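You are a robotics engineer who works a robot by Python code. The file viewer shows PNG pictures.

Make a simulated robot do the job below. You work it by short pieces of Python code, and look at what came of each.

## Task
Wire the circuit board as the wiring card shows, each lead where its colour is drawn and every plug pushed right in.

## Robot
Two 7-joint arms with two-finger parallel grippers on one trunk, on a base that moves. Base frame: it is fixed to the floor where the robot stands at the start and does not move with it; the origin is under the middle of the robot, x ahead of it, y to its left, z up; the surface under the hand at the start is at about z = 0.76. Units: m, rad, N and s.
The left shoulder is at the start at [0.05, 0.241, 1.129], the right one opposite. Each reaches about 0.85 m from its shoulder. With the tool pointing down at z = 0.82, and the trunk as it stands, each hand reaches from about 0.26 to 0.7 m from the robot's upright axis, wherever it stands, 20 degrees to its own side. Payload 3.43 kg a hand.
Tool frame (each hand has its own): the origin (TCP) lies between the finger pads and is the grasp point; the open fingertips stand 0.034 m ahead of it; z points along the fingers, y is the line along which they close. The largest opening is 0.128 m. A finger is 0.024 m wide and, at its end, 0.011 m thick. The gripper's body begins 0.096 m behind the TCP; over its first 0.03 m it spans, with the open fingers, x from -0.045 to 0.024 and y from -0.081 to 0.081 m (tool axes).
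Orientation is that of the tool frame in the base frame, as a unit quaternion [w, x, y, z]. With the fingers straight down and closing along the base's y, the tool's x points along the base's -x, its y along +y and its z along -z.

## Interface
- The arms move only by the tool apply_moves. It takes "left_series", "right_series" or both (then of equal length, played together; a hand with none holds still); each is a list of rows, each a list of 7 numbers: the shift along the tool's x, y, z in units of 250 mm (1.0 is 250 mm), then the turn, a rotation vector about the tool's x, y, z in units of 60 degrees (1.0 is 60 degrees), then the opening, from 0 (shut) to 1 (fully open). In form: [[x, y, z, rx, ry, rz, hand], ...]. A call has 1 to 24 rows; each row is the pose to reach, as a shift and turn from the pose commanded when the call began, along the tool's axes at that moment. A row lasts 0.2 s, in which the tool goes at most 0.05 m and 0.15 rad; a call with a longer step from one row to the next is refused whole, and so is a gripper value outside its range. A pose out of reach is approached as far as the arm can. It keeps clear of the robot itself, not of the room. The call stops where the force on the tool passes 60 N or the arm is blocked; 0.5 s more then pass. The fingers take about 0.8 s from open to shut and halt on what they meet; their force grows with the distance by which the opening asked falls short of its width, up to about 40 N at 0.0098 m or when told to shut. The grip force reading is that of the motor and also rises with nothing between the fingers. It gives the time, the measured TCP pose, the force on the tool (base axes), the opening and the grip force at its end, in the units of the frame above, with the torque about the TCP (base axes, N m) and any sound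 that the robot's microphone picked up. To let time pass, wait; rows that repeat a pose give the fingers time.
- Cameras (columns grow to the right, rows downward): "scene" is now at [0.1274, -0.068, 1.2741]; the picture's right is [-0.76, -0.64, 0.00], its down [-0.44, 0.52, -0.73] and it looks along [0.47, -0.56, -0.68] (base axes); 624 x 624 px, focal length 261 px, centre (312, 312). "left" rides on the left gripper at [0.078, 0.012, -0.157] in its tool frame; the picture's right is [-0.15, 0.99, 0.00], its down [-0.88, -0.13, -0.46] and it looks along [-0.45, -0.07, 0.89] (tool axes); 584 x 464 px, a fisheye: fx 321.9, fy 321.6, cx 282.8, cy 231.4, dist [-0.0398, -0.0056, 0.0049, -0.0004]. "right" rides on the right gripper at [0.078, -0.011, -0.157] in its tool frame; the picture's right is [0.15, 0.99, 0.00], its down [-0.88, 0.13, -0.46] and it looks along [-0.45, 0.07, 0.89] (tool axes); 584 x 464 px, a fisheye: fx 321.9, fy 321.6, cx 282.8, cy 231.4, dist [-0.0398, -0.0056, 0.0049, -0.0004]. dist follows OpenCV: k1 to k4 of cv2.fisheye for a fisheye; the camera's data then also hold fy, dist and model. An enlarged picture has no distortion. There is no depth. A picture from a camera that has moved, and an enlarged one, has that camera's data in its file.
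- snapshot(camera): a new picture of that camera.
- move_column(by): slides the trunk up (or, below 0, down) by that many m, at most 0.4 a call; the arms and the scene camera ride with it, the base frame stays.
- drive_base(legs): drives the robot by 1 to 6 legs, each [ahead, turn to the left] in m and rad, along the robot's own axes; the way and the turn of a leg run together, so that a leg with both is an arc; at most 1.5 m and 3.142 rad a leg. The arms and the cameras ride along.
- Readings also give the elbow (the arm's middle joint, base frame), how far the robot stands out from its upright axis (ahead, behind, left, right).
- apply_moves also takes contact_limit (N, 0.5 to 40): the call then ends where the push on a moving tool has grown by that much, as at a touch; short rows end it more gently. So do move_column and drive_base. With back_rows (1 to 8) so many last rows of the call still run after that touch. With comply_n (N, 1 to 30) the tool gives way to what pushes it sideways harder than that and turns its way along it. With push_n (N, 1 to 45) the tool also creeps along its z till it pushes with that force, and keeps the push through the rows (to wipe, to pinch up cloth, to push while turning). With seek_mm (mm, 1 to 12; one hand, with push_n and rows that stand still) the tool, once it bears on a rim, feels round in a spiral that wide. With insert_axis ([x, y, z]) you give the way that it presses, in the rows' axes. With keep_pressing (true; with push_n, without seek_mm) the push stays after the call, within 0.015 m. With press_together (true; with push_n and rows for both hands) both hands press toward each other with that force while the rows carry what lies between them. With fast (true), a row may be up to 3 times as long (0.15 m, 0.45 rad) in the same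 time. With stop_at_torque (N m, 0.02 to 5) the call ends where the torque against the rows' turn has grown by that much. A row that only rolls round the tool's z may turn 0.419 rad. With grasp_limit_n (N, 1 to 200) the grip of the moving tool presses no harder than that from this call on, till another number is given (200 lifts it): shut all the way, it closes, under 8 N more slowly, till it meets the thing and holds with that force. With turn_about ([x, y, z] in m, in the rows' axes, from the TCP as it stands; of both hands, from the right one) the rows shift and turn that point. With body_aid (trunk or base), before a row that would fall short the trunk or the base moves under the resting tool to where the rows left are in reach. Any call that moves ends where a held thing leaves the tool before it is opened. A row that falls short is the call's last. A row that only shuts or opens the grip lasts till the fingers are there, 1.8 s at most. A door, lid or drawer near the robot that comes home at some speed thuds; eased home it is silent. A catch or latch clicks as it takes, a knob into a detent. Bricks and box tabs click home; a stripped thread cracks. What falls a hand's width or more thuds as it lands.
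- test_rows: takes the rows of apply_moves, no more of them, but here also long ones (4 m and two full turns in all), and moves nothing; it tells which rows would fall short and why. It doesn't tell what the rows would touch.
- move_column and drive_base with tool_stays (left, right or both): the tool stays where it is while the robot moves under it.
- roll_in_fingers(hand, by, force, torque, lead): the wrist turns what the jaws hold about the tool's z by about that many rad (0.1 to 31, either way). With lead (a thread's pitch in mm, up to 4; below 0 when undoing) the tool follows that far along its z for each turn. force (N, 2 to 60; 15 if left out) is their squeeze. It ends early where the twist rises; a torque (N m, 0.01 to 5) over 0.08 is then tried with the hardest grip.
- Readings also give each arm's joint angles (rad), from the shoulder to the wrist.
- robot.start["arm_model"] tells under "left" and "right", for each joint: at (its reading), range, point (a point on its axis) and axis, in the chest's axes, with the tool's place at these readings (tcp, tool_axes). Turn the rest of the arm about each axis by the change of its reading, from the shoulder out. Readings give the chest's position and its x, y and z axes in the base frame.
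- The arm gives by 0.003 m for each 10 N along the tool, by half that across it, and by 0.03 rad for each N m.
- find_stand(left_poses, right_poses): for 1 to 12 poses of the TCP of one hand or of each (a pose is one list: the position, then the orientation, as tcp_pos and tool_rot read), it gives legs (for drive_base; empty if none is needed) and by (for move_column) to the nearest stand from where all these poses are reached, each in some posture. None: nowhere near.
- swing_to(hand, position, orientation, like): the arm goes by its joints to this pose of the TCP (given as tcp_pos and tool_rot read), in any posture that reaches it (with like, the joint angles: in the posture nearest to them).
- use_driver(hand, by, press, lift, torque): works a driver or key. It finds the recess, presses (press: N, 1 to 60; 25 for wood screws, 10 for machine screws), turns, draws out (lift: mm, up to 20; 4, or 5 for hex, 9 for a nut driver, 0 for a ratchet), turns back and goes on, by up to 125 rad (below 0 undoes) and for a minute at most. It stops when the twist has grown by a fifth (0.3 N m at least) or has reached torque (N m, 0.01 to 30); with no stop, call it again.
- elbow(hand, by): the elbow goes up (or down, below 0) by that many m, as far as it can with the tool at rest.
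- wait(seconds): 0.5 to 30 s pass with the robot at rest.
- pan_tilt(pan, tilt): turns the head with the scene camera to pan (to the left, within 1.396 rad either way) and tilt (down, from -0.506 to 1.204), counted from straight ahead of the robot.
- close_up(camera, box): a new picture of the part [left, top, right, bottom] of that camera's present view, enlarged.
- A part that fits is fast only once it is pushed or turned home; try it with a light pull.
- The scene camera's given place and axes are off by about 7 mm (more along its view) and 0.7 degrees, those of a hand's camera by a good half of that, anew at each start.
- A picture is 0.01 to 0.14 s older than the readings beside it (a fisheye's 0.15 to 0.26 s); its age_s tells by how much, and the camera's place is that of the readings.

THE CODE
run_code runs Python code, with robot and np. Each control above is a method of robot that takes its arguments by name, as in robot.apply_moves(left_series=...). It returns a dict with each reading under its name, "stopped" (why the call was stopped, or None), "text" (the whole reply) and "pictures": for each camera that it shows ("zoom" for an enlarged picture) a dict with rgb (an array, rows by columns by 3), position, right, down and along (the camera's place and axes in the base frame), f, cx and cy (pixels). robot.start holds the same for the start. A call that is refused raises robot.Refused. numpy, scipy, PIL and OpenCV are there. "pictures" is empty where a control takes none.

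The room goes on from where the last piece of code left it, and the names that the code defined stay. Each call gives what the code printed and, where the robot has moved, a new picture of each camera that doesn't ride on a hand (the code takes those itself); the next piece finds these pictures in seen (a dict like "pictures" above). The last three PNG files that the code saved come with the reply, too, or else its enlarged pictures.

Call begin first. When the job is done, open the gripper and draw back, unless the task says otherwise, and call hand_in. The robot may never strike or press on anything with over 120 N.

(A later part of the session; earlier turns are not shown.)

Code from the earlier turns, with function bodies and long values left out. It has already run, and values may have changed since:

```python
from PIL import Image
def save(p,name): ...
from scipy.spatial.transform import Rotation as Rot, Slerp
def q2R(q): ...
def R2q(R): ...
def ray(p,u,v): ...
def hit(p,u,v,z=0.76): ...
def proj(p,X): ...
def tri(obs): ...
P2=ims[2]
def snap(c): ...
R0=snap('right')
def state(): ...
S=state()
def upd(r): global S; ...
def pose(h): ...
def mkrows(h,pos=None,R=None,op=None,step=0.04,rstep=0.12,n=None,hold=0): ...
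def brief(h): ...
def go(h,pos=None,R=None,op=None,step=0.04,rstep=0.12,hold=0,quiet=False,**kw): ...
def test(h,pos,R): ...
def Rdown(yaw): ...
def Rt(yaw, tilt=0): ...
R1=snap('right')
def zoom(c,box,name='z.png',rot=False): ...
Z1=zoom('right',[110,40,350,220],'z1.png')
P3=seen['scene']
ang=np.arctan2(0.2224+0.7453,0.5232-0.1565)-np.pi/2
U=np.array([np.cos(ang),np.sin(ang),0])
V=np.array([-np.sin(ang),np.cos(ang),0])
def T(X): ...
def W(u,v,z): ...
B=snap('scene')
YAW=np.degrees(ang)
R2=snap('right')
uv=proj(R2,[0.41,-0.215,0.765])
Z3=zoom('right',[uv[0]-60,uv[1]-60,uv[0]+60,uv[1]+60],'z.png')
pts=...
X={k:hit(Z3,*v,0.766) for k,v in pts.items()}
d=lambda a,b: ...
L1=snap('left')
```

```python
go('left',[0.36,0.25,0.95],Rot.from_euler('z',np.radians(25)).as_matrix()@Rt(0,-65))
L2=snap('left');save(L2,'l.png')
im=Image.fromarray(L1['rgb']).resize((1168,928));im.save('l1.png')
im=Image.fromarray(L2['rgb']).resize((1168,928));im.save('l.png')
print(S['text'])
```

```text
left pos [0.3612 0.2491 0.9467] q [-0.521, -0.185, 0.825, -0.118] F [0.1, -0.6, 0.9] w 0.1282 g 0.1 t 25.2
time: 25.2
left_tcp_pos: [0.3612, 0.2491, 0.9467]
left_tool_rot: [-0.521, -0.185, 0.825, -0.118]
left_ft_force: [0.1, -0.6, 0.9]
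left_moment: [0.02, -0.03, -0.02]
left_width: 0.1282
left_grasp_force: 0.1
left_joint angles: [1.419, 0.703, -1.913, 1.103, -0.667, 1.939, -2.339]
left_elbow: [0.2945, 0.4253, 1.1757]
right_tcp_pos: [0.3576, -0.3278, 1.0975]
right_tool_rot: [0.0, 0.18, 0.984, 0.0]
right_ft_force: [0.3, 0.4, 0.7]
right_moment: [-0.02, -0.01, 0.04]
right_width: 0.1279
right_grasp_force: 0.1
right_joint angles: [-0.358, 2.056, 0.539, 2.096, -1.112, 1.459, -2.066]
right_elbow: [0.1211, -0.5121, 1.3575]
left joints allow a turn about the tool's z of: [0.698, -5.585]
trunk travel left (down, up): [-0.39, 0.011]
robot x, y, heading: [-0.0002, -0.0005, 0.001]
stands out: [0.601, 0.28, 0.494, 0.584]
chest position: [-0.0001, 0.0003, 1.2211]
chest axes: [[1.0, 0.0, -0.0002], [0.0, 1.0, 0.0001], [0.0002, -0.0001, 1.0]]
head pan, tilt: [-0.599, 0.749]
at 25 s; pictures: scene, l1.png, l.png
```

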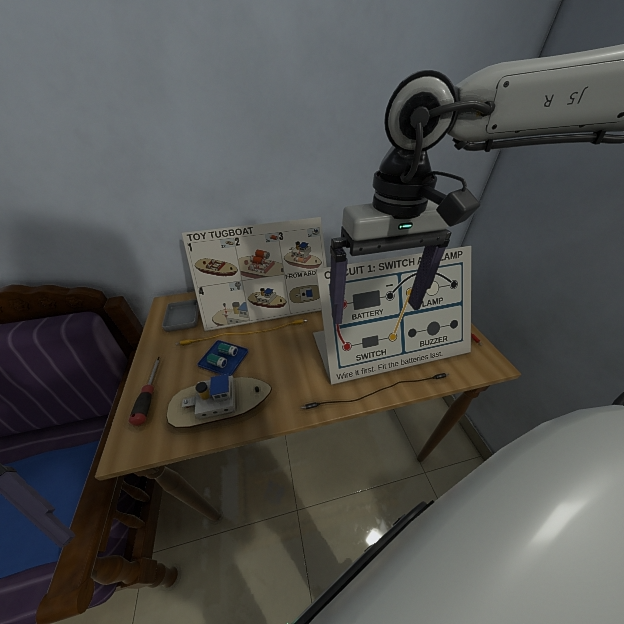

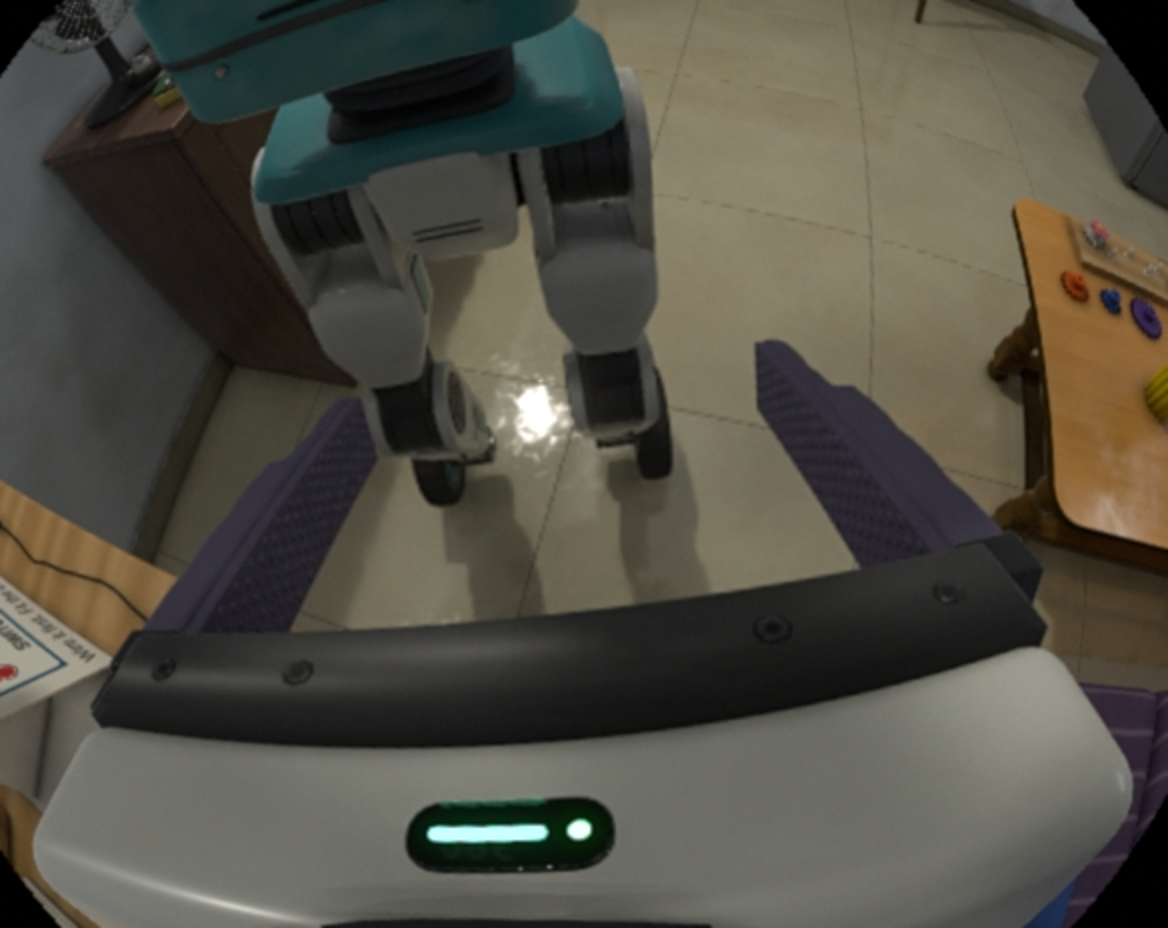

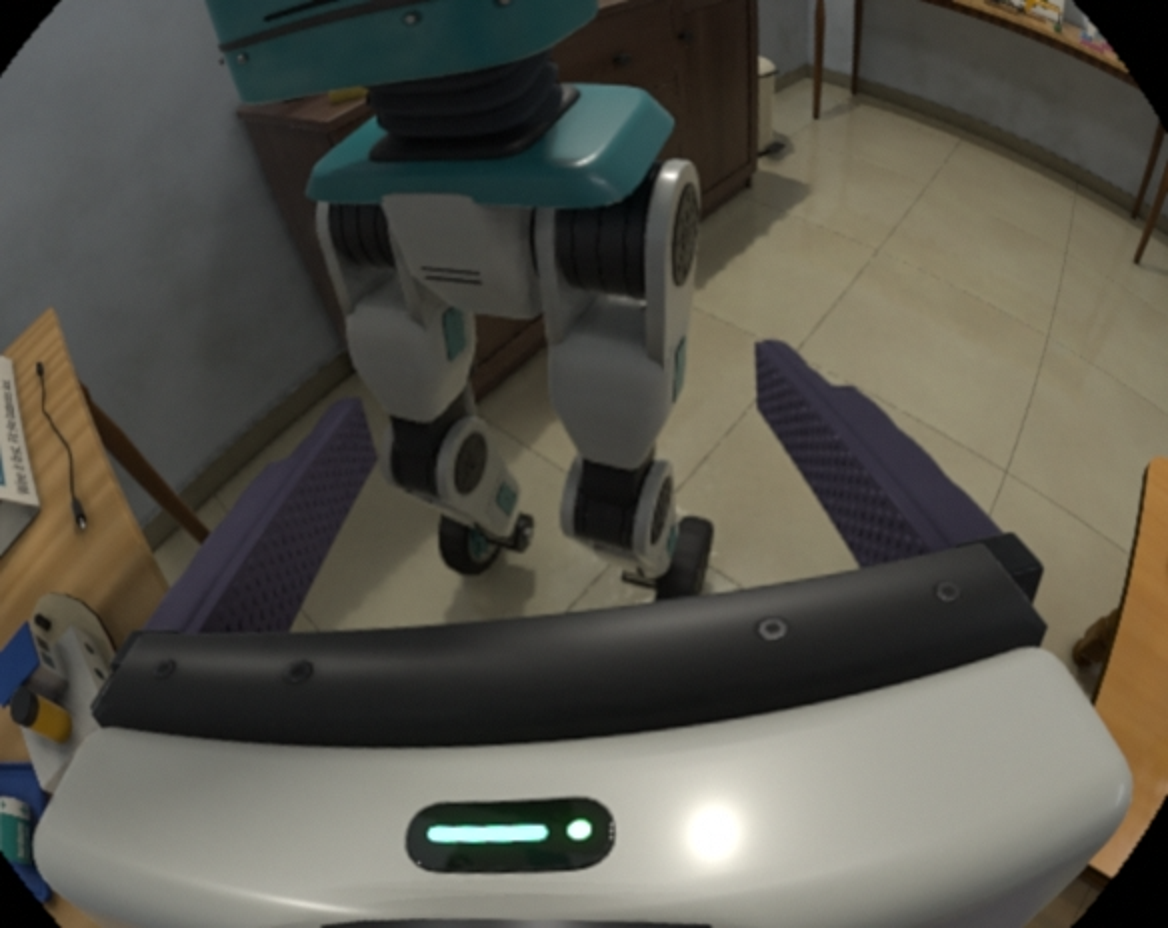

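```python
def t2(a,b): return tri([(L1,a[0]/2,a[1]/2),(L2,b[0]/2,b[1]/2)])
print('pelvis R corner',t2((258,195),(310,195)))
print('pelvis L corner',t2((612,122),(612,200)))
print('pelvis front',t2((366,183),(382,199)))
print('chest R corner',t2((200,120),(245,100)))
print('knee L',t2((610,405),(610,510)))
print('thigh L',t2((600,320),(610,410)))
print('knee R',t2((410,430),(410,465)))
print('sideboard corner',t2((45,163),(238,112)), T(t2((45,163),(238,112))[0]))
print('sideboard foot',T(hit(L1,232/2,364/2,0)),T(hit(L2,475/2,400/2,0)),T(hit(L2,752/2,185/2,0)))
print('wall',T(hit(L1,150/2,560/2,0)),T(hit(L2,215/2,495/2,0)))
print('wheels',hit(L1,440/2,490/2,0.09),hit(L1,655/2,460/2,0.09))
print('coffee table',T(hit(L1,1015/2,205/2,0.42)),T(hit(L1,1065/2,520/2,0.42)))
```

```text
pelvis R corner (array([ 0.0553, -0.1523,  0.8498]), [array([0. , 2.1]), array([ 0.6, -1.9])])
pelvis L corner (array([0.0539, 0.152 , 0.847 ]), [array([-0.1,  0.6]), array([ 0.3, -0.6])])
pelvis front (array([ 0.0774, -0.0456,  0.8512]), [array([ 0. , -0.5]), array([-0.1,  0.4])])
chest R corner (array([ 0.1141, -0.1205,  0.9808]), [array([-0. , -0.2]), array([-0. ,  0.1])])
knee L (array([0.0884, 0.1231, 0.451 ]), [array([ 0.1, -3.1]), array([-1.3,  3. ])])
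thigh L (array([0.0576, 0.1242, 0.5931]), [array([ 0.3, -3.6]), array([-1.6,  3.5])])
knee R (array([ 0.1139, -0.1237,  0.4932]), [array([-0. , -0.1]), array([-0. ,  0.1])])
sideboard corner (array([-0.3562, -0.7475,  0.8151]), [array([0. , 0.3]), array([ 0.1, -0.3])]) [-0.479  -0.1842  0.8151]
sideboard foot [-0.5249 -0.2689  0.    ] [-0.6255  0.1089  0.    ] [-1.9096  0.1224  0.    ]
wall [ 0.0222 -0.2699  0.    ] [ 0.0072 -0.2524  0.    ]
wheels [ 0.0323 -0.2051  0.09  ] [0.0292 0.1939 0.09  ]
coffee table [-0.9923  1.454   0.42  ] [-0.3571  1.4671  0.42  ]
at 25 s; pictures: none, as the robot has not moved
```

```python
print('fan base',T(hit(P2,582,360,0.83)),T(hit(B,600,530,0.83)))
print('sideb corner',T(hit(P2,517,306,0.815)),T(hit(B,526,457,0.815)))
go('left',[0.30,0.28,1.13],Rt(0,0))
go('right',[0.30,-0.28,1.13],Rt(0,0))
print(S['text'])
upd(robot.pan_tilt(pan=-1.39,tilt=0.45))
```

```text
fan base [-0.6141 -0.0359  0.83  ] [-0.5966 -0.0425  0.83  ]
sideb corner [-0.4982 -0.2092  0.815 ] [-0.5011 -0.2104  0.815 ]
left pos [0.2971 0.2828 1.1321] q [0.0, 0.003, 1.0, -0.001] F [-0.6, 0.1, 0.2] w 0.1282 g 0.1 t 27.8
  off by 0.0045
1, -1.108, 1.464, -2.068]
right_elbow: [0.1188, -0.5104, 1.3575]
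left joints allow a turn about the tool's z of: [0.873, -5.061]
trunk travel left (down, up): [-0.39, 0.011]
robot x, y, heading: [-0.0002, -0.0005, 0.001]
stands out: [0.406, 0.28, 0.59, 0.584]
chest position: [-0.0, -0.0001, 1.2173]
chest axes: [[1.0, 0.0, -0.0002], [0.0, 1.0, 0.0], [0.0002, 0.0, 1.0]]
head pan, tilt: [-0.6, 0.749]
right pos [ 0.3005 -0.2806  1.1312] q [0.002, -0.001, 1.0, -0.001] F [0.4, 0.1, -0.5] w 0.1279 g 0.1 t 29.0
time: 29.0
left_tcp_pos: [0.2972, 0.2827, 1.132]
left_tool_rot: [-0.002, 0.001, 1.0, -0.002]
left_ft_force: [0.1, 0.1, -0.4]
left_moment: [-0.01, -0.02, 0.02]
left_width: 0.1282
left_grasp_force: 0.1
left_joint angles: [2.135, 1.248, -1.593, 2.274, -1.087, 1.834, -2.056]
left_elbow: [0.1493, 0.5303, 1.2791]
right_tcp_pos: [0.3005, -0.2806, 1.1312]
right_tool_rot: [0.002, -0.001, 1.0, -0.001]
right_ft_force: [0.4, 0.1, -0.5]
right_moment: [-0.02, -0.02, -0.01]
right_width: 0.1279
right_grasp_force: 0.1
right_joint angles: [-0.243, 2.063, 0.67, 2.269, -0.967, 1.536, -2.231]
right_elbow: [0.1036, -0.5061, 1.3668]
right joints allow a turn about the tool's z of: [5.585, -0.873]
trunk travel left (down, up): [-0.39, 0.011]
robot x, y, heading: [-0.0002, -0.0005, 0.001]
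stands out: [0.348, 0.28, 0.59, 0.58]
chest position: [-0.0001, -0.0, 1.2173]
chest axes: [[1.0, 0.0, -0.0001], [0.0, 1.0, -0.0001], [0.0001, 0.0001, 1.0]]
head pan, tilt: [-0.599, 0.749]
at 30 s; pictures: scene
```

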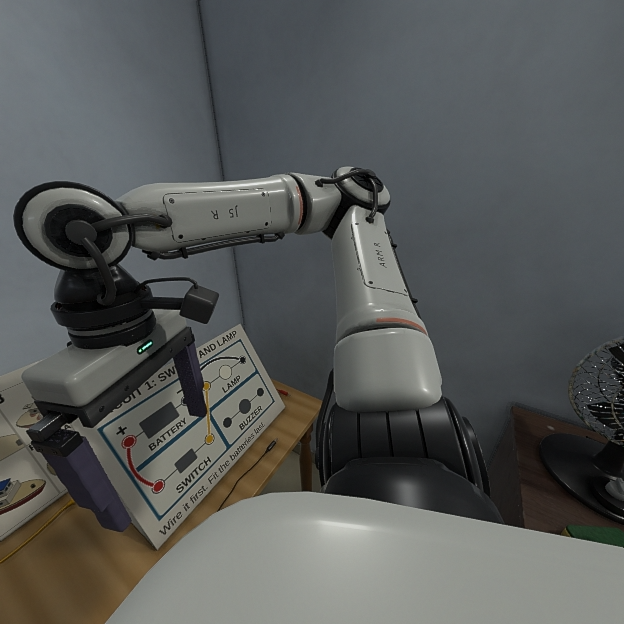

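```python
def basepose():
    x,y,h=S['robot x, y, heading']; return np.array([x,y,0]),h
def wrap(a): return (a+np.pi)%(2*np.pi)-np.pi
def drive_to(u,v,hdeg,back=False,**kw):
    p,h=basepose(); d=W(u,v,0)-p; L=np.linalg.norm(d); hT=ang+np.radians(hdeg)
    if L<0.005: legs=[[0,float(wrap(hT-h))]]
    else:
        a=np.arctan2(d[1],d[0])
        if back: a=wrap(a+np.pi); L=-L
        legs=[[0,float(wrap(a-h))],[float(L),0],[0,float(wrap(hT-a))]]
        legs=[l for l in legs if abs(l[0])+abs(l[1])>0.004]
    r=upd(robot.drive_base(legs=legs,**kw)); p,h=basepose(); print('base',T(p),round(np.degrees(h-ang),1),'t',S['time'])
    return r
drive_to(-0.25,0.55,0)
upd(robot.pan_tilt(pan=-0.3,tilt=0.75))
print(S['text'])
```

```text
base [-0.2514  0.5496  0.    ] 0.5 t 35.9
time: 37.6
left_tcp_pos: [0.4953, 0.0204, 1.1306]
left_tool_rot: [-0.003, 0.178, 0.984, -0.002]
left_ft_force: [-0.5, 0.2, 0.2]
left_moment: [0.02, -0.03, 0.03]
left_width: 0.1282
left_grasp_force: 0.1
left_joint angles: [2.164, 1.251, -1.634, 2.278, -1.091, 1.822, -2.063]
left_elbow: [0.439, 0.3035, 1.2831]
right_tcp_pos: [0.3053, -0.5106, 1.1323]
right_tool_rot: [0.001, 0.174, 0.985, -0.001]
right_ft_force: [-0.2, 0.5, -1.5]
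right_moment: [0.01, 0.02, -0.02]
right_width: 0.1279
right_grasp_force: 0.0
right_joint angles: [-0.248, 2.063, 0.668, 2.267, -0.967, 1.534, -2.231]
right_elbow: [0.0384, -0.6531, 1.3685]
trunk travel left (down, up): [-0.391, 0.011]
robot x, y, heading: [0.1167, -0.142, -0.354]
stands out: [0.348, 0.28, 0.591, 0.58]
chest position: [0.1195, -0.1407, 1.2195]
chest axes: [[0.9387, -0.3446, 0.0], [0.3446, 0.9387, 0.0], [0.0, 0.0, 1.0]]
head pan, tilt: [-0.298, 0.75]
at 38 s; pictures: scene
```

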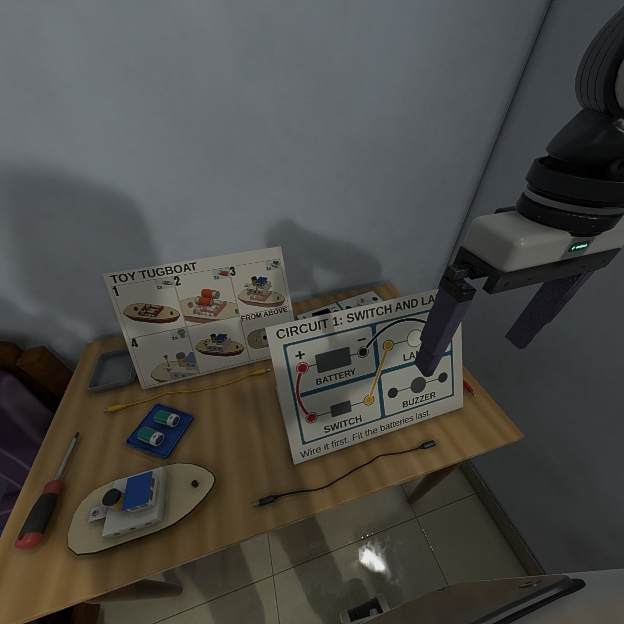

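```python
def RT(yaw=0,tilt=0): return Rt(YAW+yaw,tilt)
def big(p,name,k=2): Image.fromarray(p['rgb']).resize((p['rgb'].shape[1]*k,p['rgb'].shape[0]*k),Image.LANCZOS).save(name)
go('right',W(0.22,0.28,1.13),RT(0,8))
A1=snap('right');big(A1,'a1.png')
test('right',W(0.44,0.26,1.13),RT(0,20))
go('right',W(0.44,0.26,1.13),RT(0,20))
A2=snap('right');big(A2,'a2.png')
go('left',W(0.22,0.66,1.10),RT(0,10))
A3=snap('left');big(A3,'a3.png')
```

```text
right pos [ 0.4614 -0.559   1.1298] q [0.067, 0.181, 0.981, -0.01] F [0.5, 0.5, -0.6] w 0.1279 g 0.1 t 39.0
right hand would fall short: row 6 (row 6: joint 1, 2 at its end (1 is at the shoulder); short by 0.026 m and 0.017 rad; another posture of the arm reaches the last pose; with body_aid the robot looks for a place from which the rows are in reach)
right pos [ 0.6329 -0.6444  1.13  ] q [0.157, 0.175, 0.971, -0.031] F [0.6, -0.4, 1.1] w 0.1279 g 0.1 t 40.6
  off by 0.0307
ulder); short by 0.032 m and 0.035 rad)
right joints allow a turn about the tool's z of: [5.585, -0.175]
trunk travel left (down, up): [-0.391, 0.011]
robot x, y, heading: [0.1166, -0.142, -0.354]
stands out: [0.679, 0.28, 0.591, 0.461]
chest position: [0.1184, -0.1405, 1.2199]
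chest axes: [[0.9387, -0.3447, 0.0004], [0.3447, 0.9387, -0.0002], [-0.0003, 0.0003, 1.0]]
head pan, tilt: [-0.298, 0.75]
left pos [ 0.5976 -0.2066  1.0975] q [0.084, 0.181, 0.98, -0.012] F [-1.2, 0.9, -0.4] w 0.1282 g 0.0 t 42.5
at 42 s; pictures: scene, a1.png, a2.png, a3.png
```

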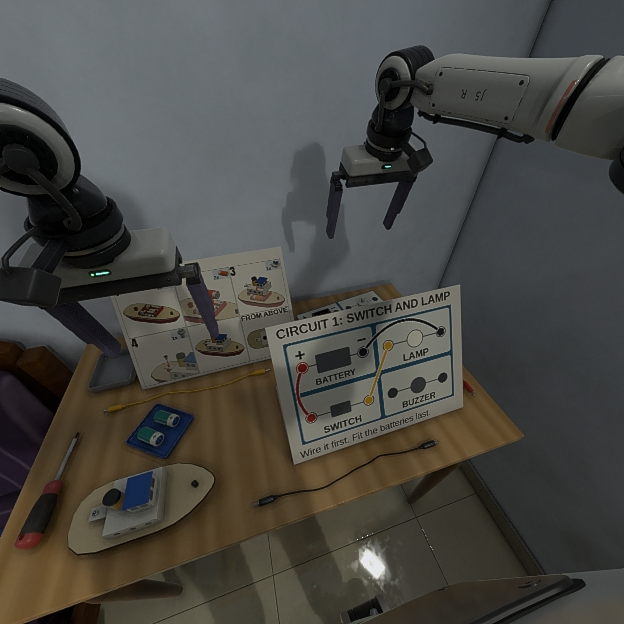

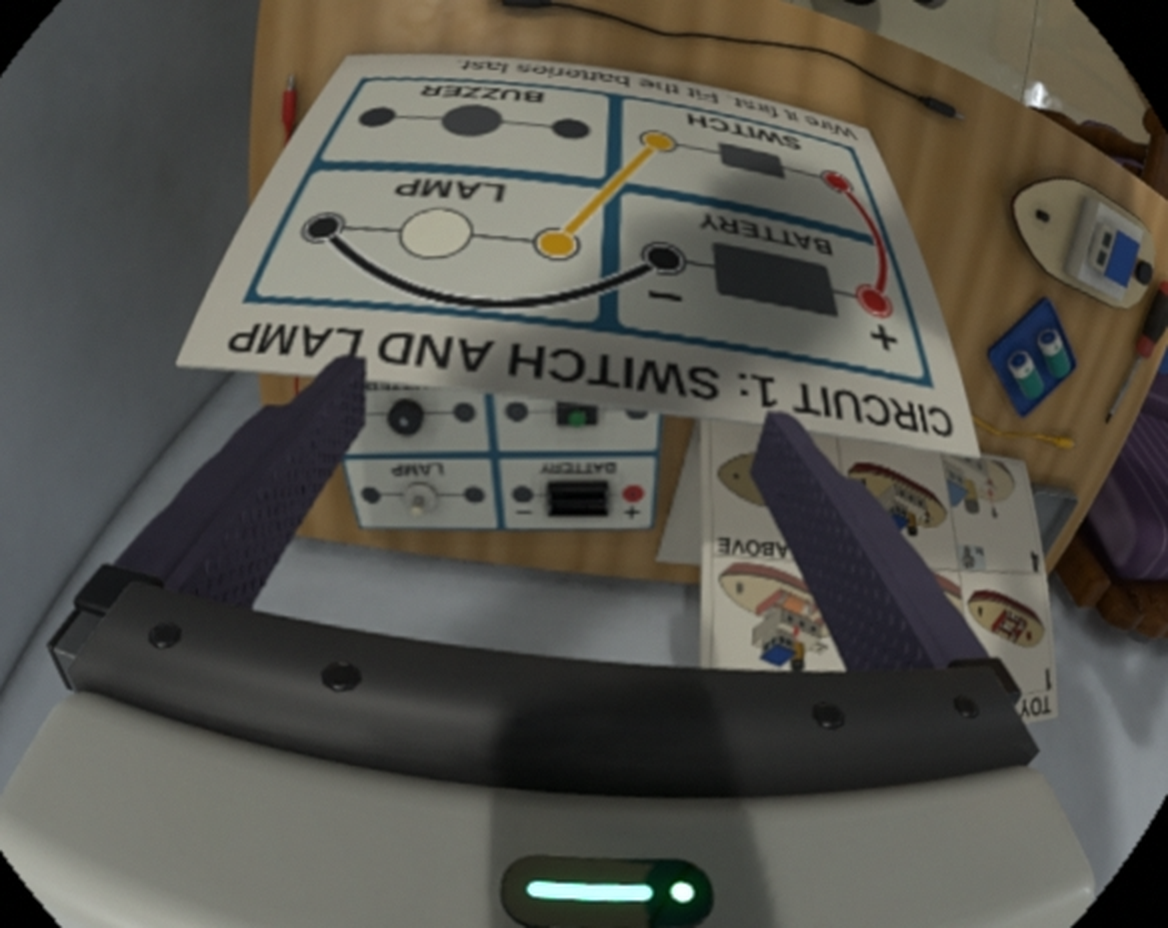

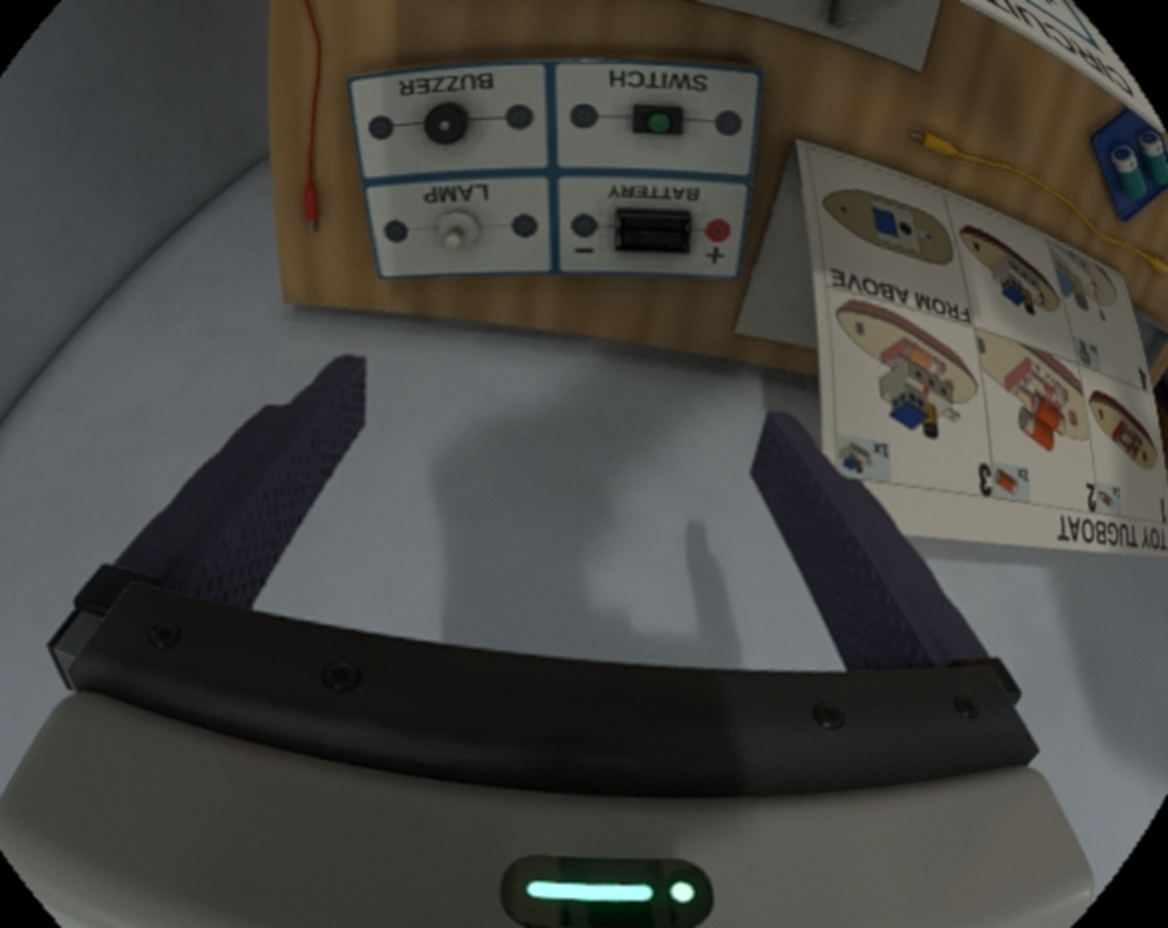

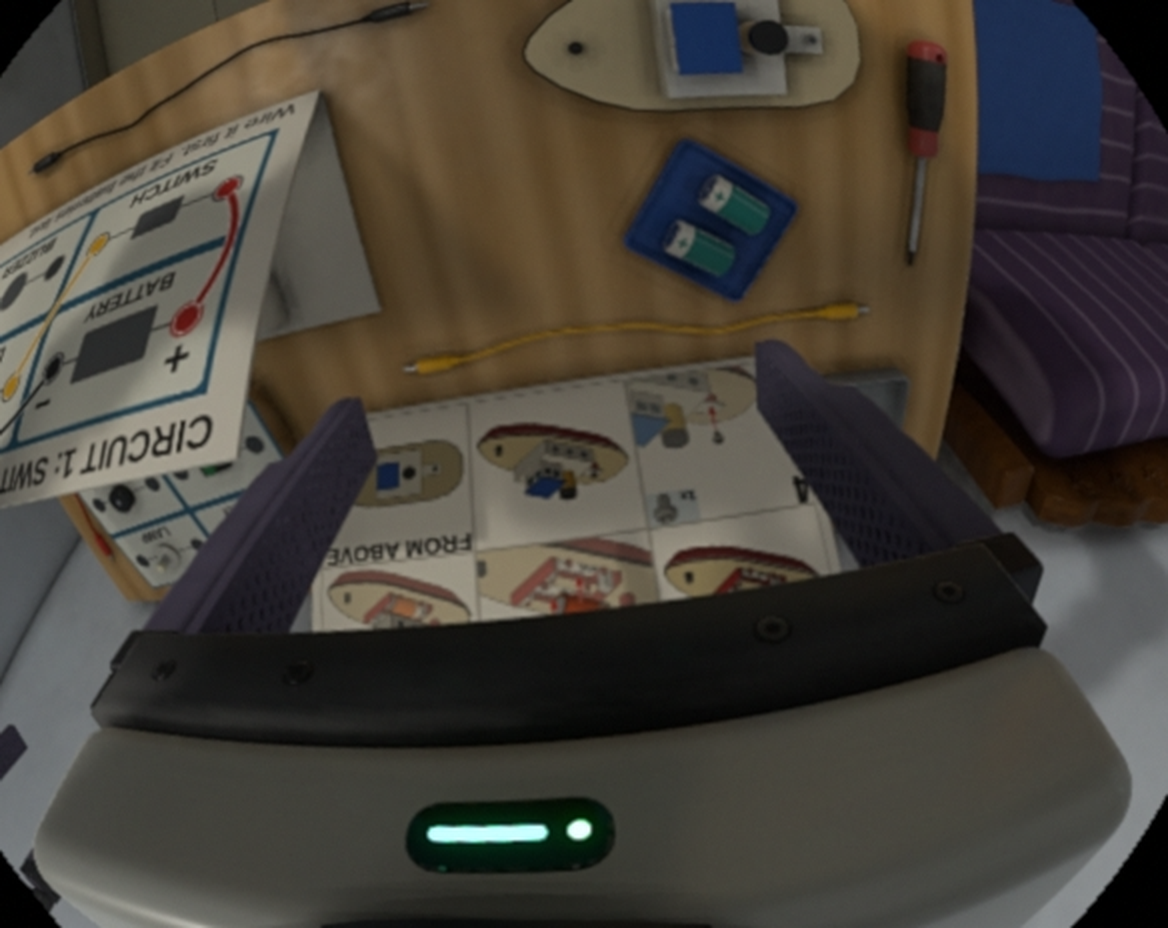

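```python
P4=seen['scene']
def tT(obs):
    X,e=tri(obs); return T(X),[list(x) for x in np.round(e,1).tolist()]
h=lambda p,u,v:(p,u/2,v/2)
print('TL',tT([h(A1,979,456),h(A3,237,459),(P4,263,326)]))
print('TR',tT([h(A1,177,364),(P4,460,285),(R1,54,68)]))
print('BL',tT([h(A1,869,128),h(A3,319,91),(P4,295,464),(R2,202,199)]))
print('BR',tT([h(A1,346,56),(P4,463,407),(R0,87,91)]))
print('footL',tT([h(A2,922,71),h(A3,381,311)]))
for n,a,b,c in [('bp',(632,493),(718,231),(482,394)),('bm',(522,493),(584,226),(367,392)),('ll',(474,494),(524,225),(318,391)),('lr',(370,495),(396,231),(206,388)),('sr',(516,411),(583,117),(358,294)),('sl',(636,411),(728,123),(487,296))]:
    print(n,tT([h(A1,*a),h(A2,*b),(Z1,*c)]))
print('tab BR',T(hit(A2,283/2,302/2)),'red',T(hit(A1,290/2,100/2,0.766)),T(hit(A2,311/2,205/2,0.766)))
print('yellow',T(hit(A3,435/2,365/2,0.766)),T(hit(A3,838/2,312/2,0.766)))
print('tug card',T(hit(A2,796/2,140/2,0.762)),T(hit(A2,735/2,333/2,0.762)),T(hit(A3,757/2,356/2,0.762)))
print('boat bow',T(hit(A3,524/2,52/2,0.78)),'tray',T(hit(A3,624/2,242/2,0.77)),T(hit(A3,738/2,301/2,0.77)))
AM=robot.start['arm_model']
def fk(hn,q,chest=None):
    m=AM[hn]; Rr=np.eye(3); t=np.zeros(3); pts=[]
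    for i in range(7):
        a=np.array(m['axis'][i]);a/=np.linalg.norm(a);p=np.array(m['point'][i])
        pts.append(Rr@p+t)
        Ri=Rot.from_rotvec(a*(q[i]-m['at'][i])).as_matrix()
        t=t+Rr@(p-Ri@p); Rr=Rr@Ri
    tcp=Rr@np.array(m['tcp'])+t; Rt_=Rr@np.array(m['tool_axes']).T
    cp,cR=chest if chest is not None else chestnow()
    return cR@tcp+cp, cR@Rt_, np.array([cR@p+cp for p in pts])
def chestnow(): return np.array(S['chest position']),np.array(S['chest axes']).T
for hn in ['left','right']:
    p,R,pts=fk(hn,S[hn+'_joint angles']); print(p,pose(hn)[0],np.round(R-pose(hn)[1],3).max(),pts[3],S[hn+'_elbow'],S[hn+'_joint angles'])
```

```text
TL (array([0.2495, 0.5133, 1.0259]), [[1.7, -3.3], [4.2, -0.6], [2.0, -2.6]])
TR (array([0.2706, 0.0722, 1.0052]), [[-3.1, -3.8], [-3.0, -0.8], [-0.6, -0.2]])
BL (array([0.1005, 0.5083, 0.7641]), [[-0.6, -2.5], [2.4, -2.4], [-1.2, -5.7], [-1.6, -3.9]])
BR (array([0.1107, 0.0756, 0.7436]), [[-1.6, -1.6], [-3.7, -3.1], [1.4, -3.7]])
footL (array([0.2929, 0.5089, 0.7675]), [[-0.1, -0.7], [0.4, 0.6]])
bp (array([0.4741, 0.3754, 0.8007]), [[0.4, 0.6], [0.7, 1.3], [-1.9, -3.7]])
bm (array([0.4911, 0.2736, 0.8   ]), [[-0.0, 0.9], [0.7, 1.2], [-1.1, -4.1]])
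ll (array([0.4961, 0.2291, 0.8037]), [[-0.0, 0.7], [1.2, 1.4], [-2.2, -4.0]])
lr (array([0.5111, 0.1288, 0.8067]), [[0.3, 0.4], [0.8, 0.9], [-2.4, -2.7]])
sr (array([0.403 , 0.2594, 0.8003]), [[-0.0, 0.6], [1.0, 1.2], [-1.9, -3.8]])
sl (array([0.3848, 0.3602, 0.8044]), [[0.2, 0.5], [1.1, 1.4], [-2.1, -3.8]])
tab BR [ 0.6186 -0.0037  0.76  ] red [0.1512 0.0399 0.766 ] [0.5094 0.0374 0.766 ]
yellow [0.3493 0.5401 0.766 ] [0.3481 0.8866 0.766 ]
tug card [0.3911 0.4253 0.762 ] [0.5852 0.4281 0.762 ] [0.3852 0.8125 0.762 ]
boat bow [0.1109 0.6565 0.78  ] tray [0.2674 0.7068 0.77  ] [0.3277 0.794  0.77  ]
[ 0.5975 -0.2064  1.0985] [ 0.5976 -0.2066  1.0975] 0.001 [0.5381 0.1065 1.3261] [0.5383, 0.1064, 1.3266] [1.97, 0.515, -1.717, 1.751, -1.381, 1.508, -1.941]
[ 0.6331 -0.6433  1.1304] [ 0.633  -0.6448  1.1298] 0.002 [ 0.2641 -0.6138  1.3241] [0.2615, -0.6168, 1.3239] [-1.15, 2.567, 1.208, 1.031, -1.342, 1.353, -2.721]
at 42 s; pictures: none, as the robot has not moved
```

```python
from scipy.optimize import least_squares
LIM=np.array(AM['left']['range'])
def margin(q): return float(np.min(np.minimum(q-LIM[:,0],LIM[:,1]-q)))
def ik(hn,pos,R,q0,chest=None,w=0.01,qref=None):
    mid=LIM.mean(1); half=(LIM[:,1]-LIM[:,0])/2
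    def f(q):
        p,Rr,pts=fk(hn,q,chest)
        reg=w*((q-mid)/half)**3 if qref is None else w*(q-qref)
        return np.r_[(p-pos)*10,Rot.from_matrix(Rr@R.T).as_rotvec()*3,reg]
    s=least_squares(f,np.clip(q0,LIM[:,0]+1e-3,LIM[:,1]-1e-3),bounds=(LIM[:,0],LIM[:,1]),max_nfev=80)
    return s.x,float(np.linalg.norm(s.fun[:6]))
rng=np.random.default_rng(0)
def iks(hn,pos,R,n=14,chest=None,show=True):
    out=[]
    for i in range(n):
        q0=np.array(S[hn+'_joint angles']) if i==0 else rng.uniform(LIM[:,0]*0.8,LIM[:,1]*0.8)
        q,e=ik(hn,np.array(pos),R,q0,chest)
        if e<0.01 and not any(np.abs(q-o).max()<0.25 for o in out): out.append(q)
    out.sort(key=lambda q:-margin(q))
    if show:
        for q in out: print('  ',np.round(q,2),'m',round(margin(q),2),'elbow',np.round(T(fk(hn,q,chest)[2][3]),2))
    return out
M=np.c_[U,V,[0,0,1]]   # table axes -> base
def Rax(z,x):  # tool z and x in table axes
    z=np.array(z,float);z/=np.linalg.norm(z);x=np.array(x,float);x-=z*(x@z);x/=np.linalg.norm(x)
    return M@np.c_[x,np.cross(z,x),z]
cdir=np.array([-0.5,0,-0.866]); ctop=np.array([0.256,0.292,1.016])
for hn in ['right']:
  for sx in [1,-1]:
    for inpl in [0,25,-25]:
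        z=cdir*np.cos(np.radians(inpl))+np.array([0,1,0])*np.sin(np.radians(inpl))
        print(hn,sx,inpl); iks(hn,W(*ctop),Rax(z,[0,sx,0]),n=10)
```

```text
right 1 0
   [ 1.83 -0.29  2.26  0.85  0.76  1.8  -1.95] m 0.12 elbow [0.1  0.39 1.29]
   [ 1.75  0.43 -2.02  0.85 -1.    1.89 -1.19] m 0.12 elbow [0.09 0.2  1.26]
   [ 1.76 -0.33  2.06  0.85 -2.21 -1.86  1.13] m 0.07 elbow [0.1  0.4  1.27]
right 1 25
   [ 1.65  0.62 -1.85  0.84 -0.81  1.82 -1.21] m 0.18 elbow [0.07 0.15 1.24]
   [ 1.57  0.63 -1.66  0.84  2.19 -1.88  1.98] m 0.13 elbow [0.07 0.15 1.22]
   [ 1.81 -0.09  2.28  0.84  1.04  1.92 -1.99] m 0.09 elbow [0.11 0.33 1.28]
right 1 -25
   [ 1.78  0.24 -2.17  0.9  -1.19  1.95 -1.16] m 0.06 elbow [0.1  0.26 1.27]
   [ 1.76  0.25 -2.12  0.9   1.9  -1.97  1.99] m 0.04 elbow [0.1  0.25 1.27]
   [ 1.9  -0.4   2.55  0.9   0.24  1.63 -1.77] m 0.0 elbow [0.08 0.42 1.3 ]
right -1 0
   [ 1.76  0.42 -2.04  0.85 -0.99  1.89  1.95] m 0.12 elbow [0.09 0.2  1.26]
   [ 1.83 -0.29  2.24  0.85  0.78  1.8   1.18] m 0.11 elbow [0.1  0.39 1.28]
right -1 25
   [ 1.66  0.62 -1.88  0.84 -0.79  1.82  1.93] m 0.19 elbow [0.07 0.15 1.24]
   [ 1.56  0.63 -1.63  0.84  2.18 -1.88 -1.16] m 0.12 elbow [0.07 0.15 1.22]
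   [ 1.8  -0.1   2.27  0.84  1.06  1.92  1.15] m 0.08 elbow [0.11 0.33 1.28]
right -1 -25
   [ 1.79  0.23 -2.18  0.9  -1.18  1.94  1.98] m 0.06 elbow [0.1  0.26 1.27]
   [ 1.76  0.25 -2.11  0.9   1.9  -1.98 -1.15] m 0.03 elbow [0.1  0.25 1.27]
at 42 s; pictures: none, as the robot has not moved
```

```python
go('left',W(0.0,0.95,1.13),RT(20,10))
Rv=Rax([-0.85,-0.35,-0.35],[0,0,1])
sol=iks('left',W(-0.55,1.15,1.2),Rv)
Rv2=Rax([-0.85,-0.45,-0.1],[0,0,-1])
sol2=iks('left',W(-0.55,1.15,1.2),Rv2)
print(S['left_joint angles'])
```

```text
left pos [0.4921 0.1461 1.1302] q [0.087, 0.007, 0.996, -0.005] F [0.6, 0.2, 0.1] w 0.1282 g 0.0 t 45.3
   [1.77 1.12 1.28 1.52 0.46 0.98 1.15] m 0.99 elbow [-0.09  1.08  1.25]
   [ 1.03  1.16  1.62  1.52 -2.23 -1.18 -2.27] m 0.64 elbow [-0.11  1.09  1.16]
   [ 0.53  1.12  1.85  1.52 -1.97 -1.37 -2.39] m 0.62 elbow [-0.15  1.08  1.11]
   [-0.55  2.22 -2.07  1.52 -0.37  0.95  1.73] m 0.35 elbow [-0.12  1.05  1.37]
   [ 2.72  0.88  1.07  1.52  2.61 -1.   -1.31] m 0.24 elbow [-0.14  1.04  1.39]
   [-0.09  2.38 -2.04  1.52  2.24 -1.17 -1.09] m 0.19 elbow [-0.19  1.02  1.43]
   [-1.15  2.06 -1.95  1.52 -2.86 -0.94 -1.87] m 0.0 elbow [-0.09  1.08  1.28]
   [ 1.9   1.14  1.41  1.42 -0.1   1.04 -1.5 ] m 0.96 elbow [-0.1   1.08  1.26]
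   [ 0.31  1.02  1.99  1.42 -2.12 -1.38  0.96] m 0.58 elbow [-0.17  1.07  1.07]
   [-0.44  2.12 -1.98  1.42 -0.73  1.21 -1.09] m 0.45 elbow [-0.15  1.07  1.35]
   [-0.21  2.17 -2.01  1.42  2.22 -1.31  2.15] m 0.39 elbow [-0.18  1.06  1.38]
   [ 2.51  1.06  1.2   1.42  2.56 -1.14  1.96] m 0.3 elbow [-0.13  1.07  1.33]
   [ 2.77  2.32 -1.15  1.42 -1.59 -1.82  0.84] m 0.19 elbow [-0.28  1.03  1.04]
   [ 2.8   2.31 -1.15  1.42  1.53  1.8  -2.31] m 0.17 elbow [-0.28  1.03  1.04]
[2.065, 1.756, -1.36, 2.389, -1.246, 2.002, -2.122]
at 45 s; pictures: scene
```

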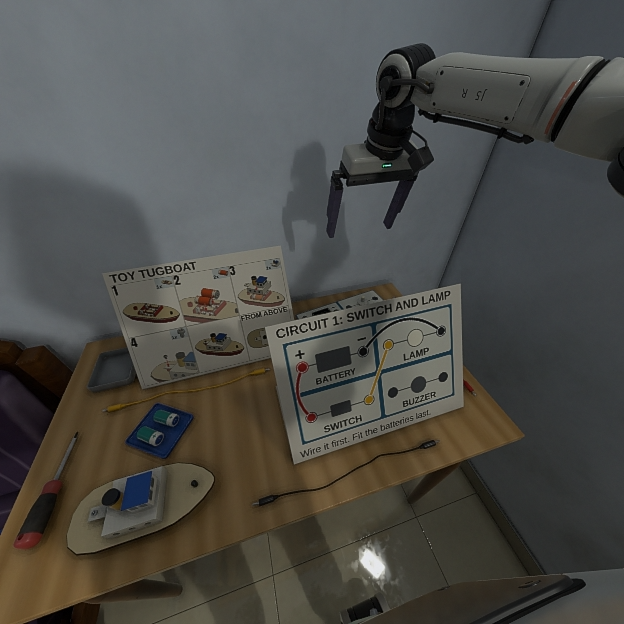

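```python
def swing(hn,pos,R,like=None):
    kw={} if like is None else dict(like=[float(x) for x in like])
    r=upd(robot.swing_to(hand=hn,position=[float(x) for x in pos],orientation=R2q(R),**kw)); brief(hn); print(S[hn+'_joint angles']); return r
try:
    swing('left',W(-0.55,1.15,1.2),Rv,sol[0])
except robot.Refused as e: print(e)
B1=snap('left');big(B1,'b1.png')
```

```text
it found no way there; nothing moved
at 45 s; pictures: scene, b1.png
```

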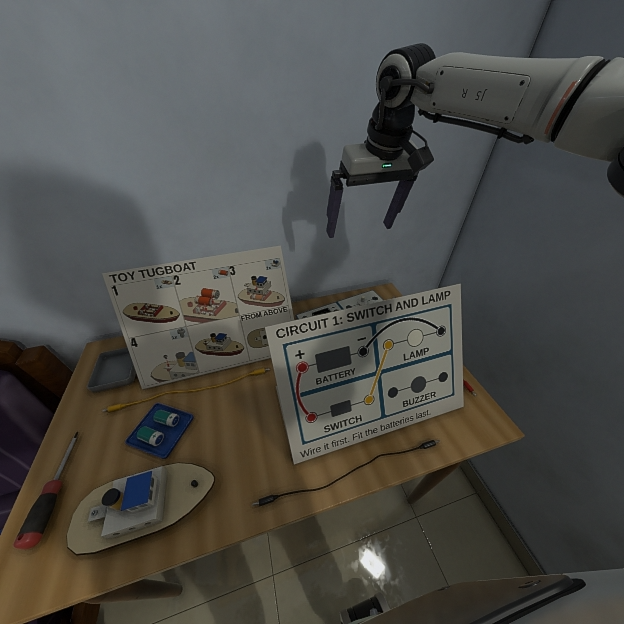

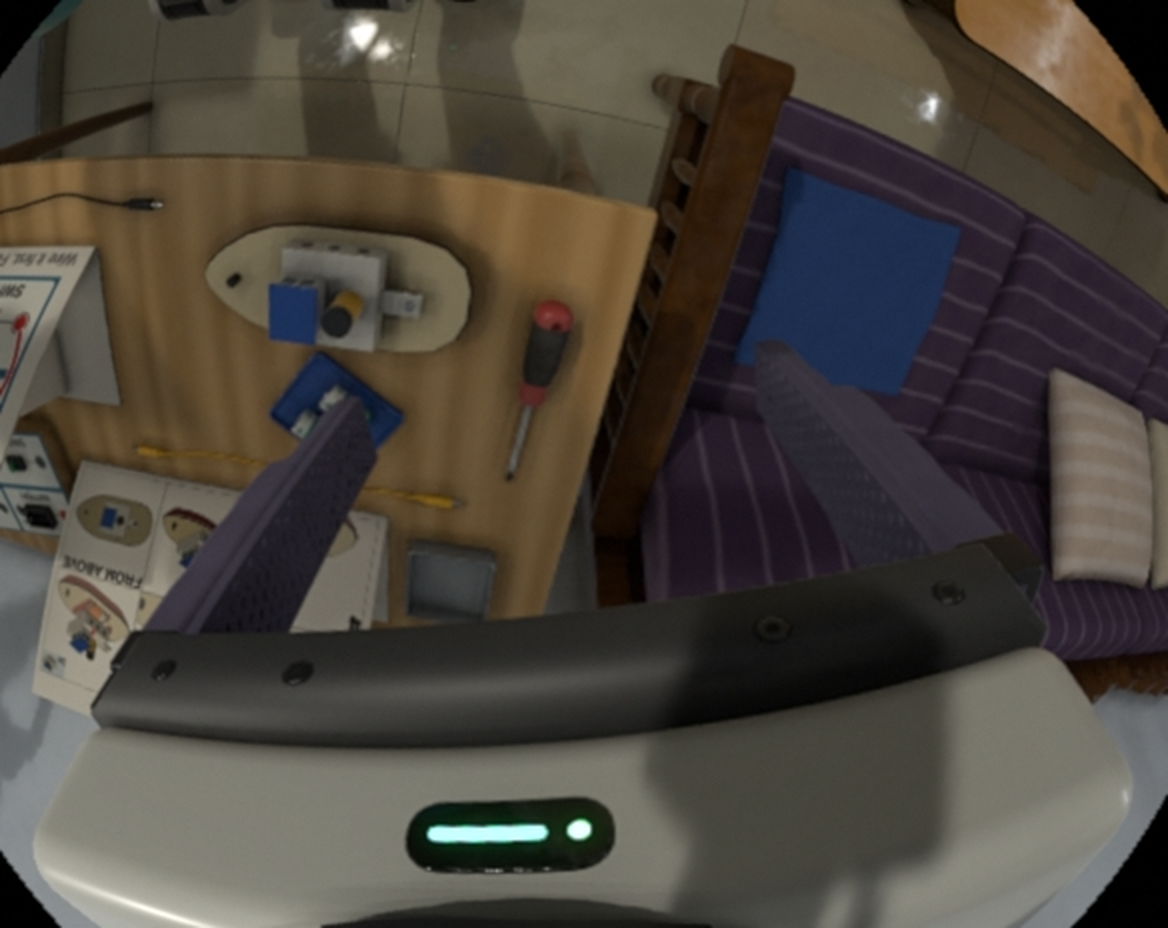

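```python
def path_q(hn,q1,n=8,q0=None):
    q0=np.array(S[hn+'_joint angles']) if q0 is None else q0
    for s in np.linspace(0,1,n+1):
        q=q0+(q1-q0)*s; p,R,pts=fk(hn,q); print(round(s,2),'tcp',np.round(T(p),2),'wrist',np.round(T(pts[5]),2),'elbow',np.round(T(pts[3]),2))
def swing_q(hn,q1,n=4):
    q0=np.array(S[hn+'_joint angles'])
    for s in np.linspace(0,1,n+1)[1:]:
        q=q0+(q1-q0)*s; p,R,pts=fk(hn,q); r=swing(hn,p,R,q)
        if r.get('stopped'): break
Rv=Rax([-0.65,-0.45,-0.55],[0,0,1])
s3=iks('left',W(-0.38,1.2,1.12),Rv)
for q in s3[:3]: print(q); path_q('left',q,6)
```

```text
[1.93 0.96 1.44 1.24 0.36 1.49 1.62] m 0.52 elbow [-0.06  1.06  1.28]
   [ 1.36  1.    1.46  1.24 -2.33 -1.67 -1.79] m 0.34 elbow [-0.06  1.07  1.19]
   [-0.45  2.23 -1.66  1.24 -0.33  1.48  2.08] m 0.33 elbow [-0.13  1.05  1.38]
   [ 0.13  2.25 -1.6   1.24  2.29 -1.69 -0.75] m 0.31 elbow [-0.23  1.05  1.4 ]
[1.9285 0.9631 1.4397 1.2426 0.3589 1.4857 1.6202]
0.0 tcp [-0.    0.95  1.13] wrist [-0.04  0.94  1.36] elbow [-0.24  1.1   1.2 ]
0.17 tcp [0.02 0.9  1.27] wrist [-0.1   0.95  1.46] elbow [-0.21  1.1   1.23]
0.33 tcp [-0.05  0.85  1.4 ] wrist [-0.2   0.98  1.53] elbow [-0.18  1.1   1.25]
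0.5 tcp [-0.21  0.83  1.47] wrist [-0.3   1.05  1.52] elbow [-0.16  1.1   1.26]
0.67 tcp [-0.37  0.9   1.44] wrist [-0.35  1.14  1.46] elbow [-0.12  1.09  1.27]
0.83 tcp [-0.46  1.05  1.31] wrist [-0.33  1.24  1.36] elbow [-0.09  1.08  1.28]
1.0 tcp [-0.38  1.2   1.12] wrist [-0.22  1.31  1.25] elbow [-0.06  1.06  1.28]
[ 1.357   1.0027  1.4593  1.2427 -2.331  -1.6666 -1.793 ]
0.0 tcp [-0.    0.95  1.13] wrist [-0.04  0.94  1.36] elbow [-0.24  1.1   1.2 ]
0.17 tcp [0.13 0.92 1.35] wrist [-0.08  0.96  1.45] elbow [-0.21  1.1   1.23]
0.33 tcp [0.04 0.91 1.64] wrist [-0.14  0.99  1.52] elbow [-0.18  1.1   1.24]
0.5 tcp [-0.23  0.99  1.76] wrist [-0.22  1.05  1.54] elbow [-0.15  1.1   1.25]
0.67 tcp [-0.46  1.15  1.63] wrist [-0.27  1.14  1.5 ] elbow [-0.12  1.09  1.24]
0.83 tcp [-0.5   1.24  1.35] wrist [-0.27  1.24  1.4 ] elbow [-0.09  1.08  1.22]
1.0 tcp [-0.38  1.2   1.12] wrist [-0.22  1.31  1.25] elbow [-0.06  1.07  1.19]
[-0.4544  2.2311 -1.6637  1.242  -0.3326  1.4796  2.0817]
0.0 tcp [-0.    0.95  1.13] wrist [-0.04  0.94  1.36] elbow [-0.24  1.1   1.2 ]
0.17 tcp [-0.05  0.95  1.06] wrist [0.01 1.01 1.28] elbow [-0.27  1.1   1.22]
0.33 tcp [-0.11  0.96  1.01] wrist [0.01 1.08 1.18] elbow [-0.29  1.09  1.25]
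0.5 tcp [-0.18  0.99  0.98] wrist [-0.06  1.16  1.11] elbow [-0.28  1.08  1.29]
0.67 tcp [-0.26  1.04  0.99] wrist [-0.16  1.22  1.1 ] elbow [-0.25  1.07  1.34]
0.83 tcp [-0.34  1.11  1.03] wrist [-0.22  1.27  1.16] elbow [-0.2   1.06  1.37]
1.0 tcp [-0.38  1.2   1.12] wrist [-0.22  1.31  1.25] elbow [-0.13  1.05  1.38]
at 45 s; pictures: none, as the robot has not moved
```

```python
go('left',W(0.10,0.85,1.13),RT(0,10))
go('right',W(0.08,0.16,1.14),RT(0,10))
print(S['right_joint angles'])
s4=iks('right',W(0.08,0.16,1.14),RT(0,10))
q=np.array(S['right_joint angles']); qf=q.copy(); qf[0]+=np.pi; qf[1]=np.pi-q[1]; qf[2]-=np.pi
print(qf); path_q('right',qf,6)
```

```text
left pos [0.5538 0.0127 1.1287] q [0.086, 0.176, 0.98, -0.012] F [-0.1, -0.1, -0.9] w 0.1282 g 0.1 t 46.6
right pos [ 0.2884 -0.624   1.1385] q [0.091, 0.18, 0.979, -0.013] F [0.1, 0.6, -0.3] w 0.1279 g 0.0 t 48.8
[-0.443, 1.571, 1.026, 2.18, -1.328, 1.892, -2.478]
   [ 0.42  2.01 -0.09  2.18  2.02 -1.48  0.52] m 0.34 elbow [-0.23  0.03  1.35]
   [ 0.43  1.96 -0.07  2.18 -1.14  1.52 -2.6 ] m 0.34 elbow [-0.22  0.02  1.33]
   [ 1.65  1.55 -1.06  2.18 -1.33  1.91 -2.47] m 0.1 elbow [-0.17 -0.    1.23]
   [ 1.65  1.55 -1.06  2.18  1.81 -1.91  0.67] m 0.1 elbow [-0.17 -0.    1.23]
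   [ 2.74 -0.4   2.16  2.18  0.8   1.08  1.86] m 0.0 elbow [-0.07  0.42  1.48]
[ 2.6986  1.5706 -2.1156  2.18   -1.328   1.892  -2.478 ]
0.0 tcp [0.08 0.16 1.14] wrist [0.04 0.16 1.37] elbow [-0.18 -0.    1.23]
0.17 tcp [0.08 0.16 1.14] wrist [0.04 0.16 1.37] elbow [-0.18 -0.    1.23]
0.33 tcp [0.08 0.16 1.14] wrist [0.04 0.16 1.37] elbow [-0.18 -0.    1.23]
0.5 tcp [0.08 0.16 1.14] wrist [0.04 0.16 1.37] elbow [-0.18 -0.    1.23]
0.67 tcp [0.08 0.16 1.14] wrist [0.04 0.16 1.37] elbow [-0.18 -0.    1.23]
0.83 tcp [0.08 0.16 1.14] wrist [0.04 0.16 1.37] elbow [-0.18 -0.    1.23]
1.0 tcp [0.08 0.16 1.14] wrist [0.04 0.16 1.37] elbow [-0.18 -0.    1.23]
at 49 s; pictures: scene
```

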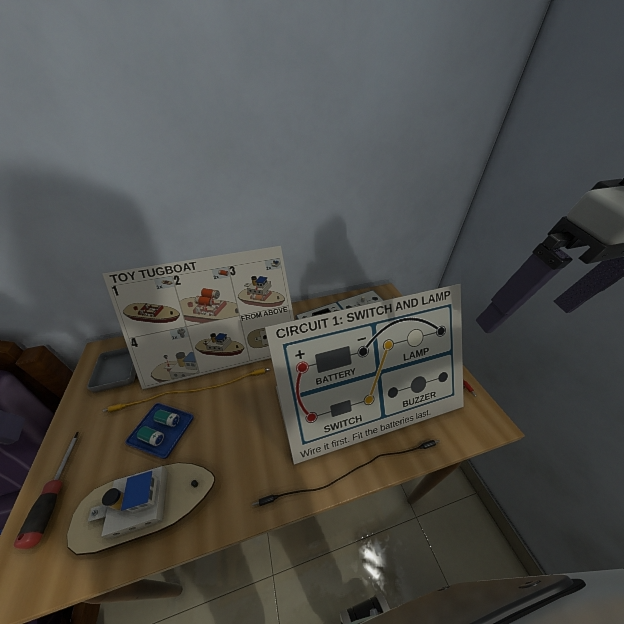

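```python
q1,e=ik('right',W(0.14,0.20,1.14),RT(0,10),np.array([1.9,1.2,-1.4,2.0,-1.3,1.8,-2.4]),qref=np.array([2.0,1.2,-1.4,2.0,-1.3,1.6,-2.4]))
print(q1,e); path_q('right',q1,6)
try: swing('right',W(0.14,0.20,1.14),RT(0,10),q1)
except robot.Refused as e: print(e)
```

```text
[ 1.9734  1.3242 -1.4795  2.0495 -1.3742  1.8215 -2.3788] 7.368233155838943e-06
0.0 tcp [0.08 0.16 1.14] wrist [0.04 0.16 1.37] elbow [-0.18 -0.    1.23]
0.17 tcp [0.08 0.16 1.13] wrist [0.04 0.14 1.36] elbow [-0.18 -0.    1.22]
0.33 tcp [0.09 0.17 1.12] wrist [0.05 0.14 1.35] elbow [-0.17 -0.    1.2 ]
0.5 tcp [0.11 0.18 1.12] wrist [0.07 0.15 1.35] elbow [-0.15  0.    1.2 ]
0.67 tcp [0.12 0.2  1.12] wrist [0.08 0.16 1.35] elbow [-0.13  0.01  1.21]
0.83 tcp [0.13 0.2  1.13] wrist [0.09 0.18 1.36] elbow [-0.11  0.01  1.23]
1.0 tcp [0.14 0.2  1.14] wrist [0.1  0.2  1.37] elbow [-0.11  0.01  1.26]
right pos [ 0.359  -0.6067  1.14  ] q [0.087, 0.177, 0.98, -0.014] F [-0.5, 0.2, 0.0] w 0.1279 g 0.0 t 53.8
[1.89, 1.325, -1.382, 2.046, -1.384, 1.841, -2.384]
at 54 s; pictures: scene
```

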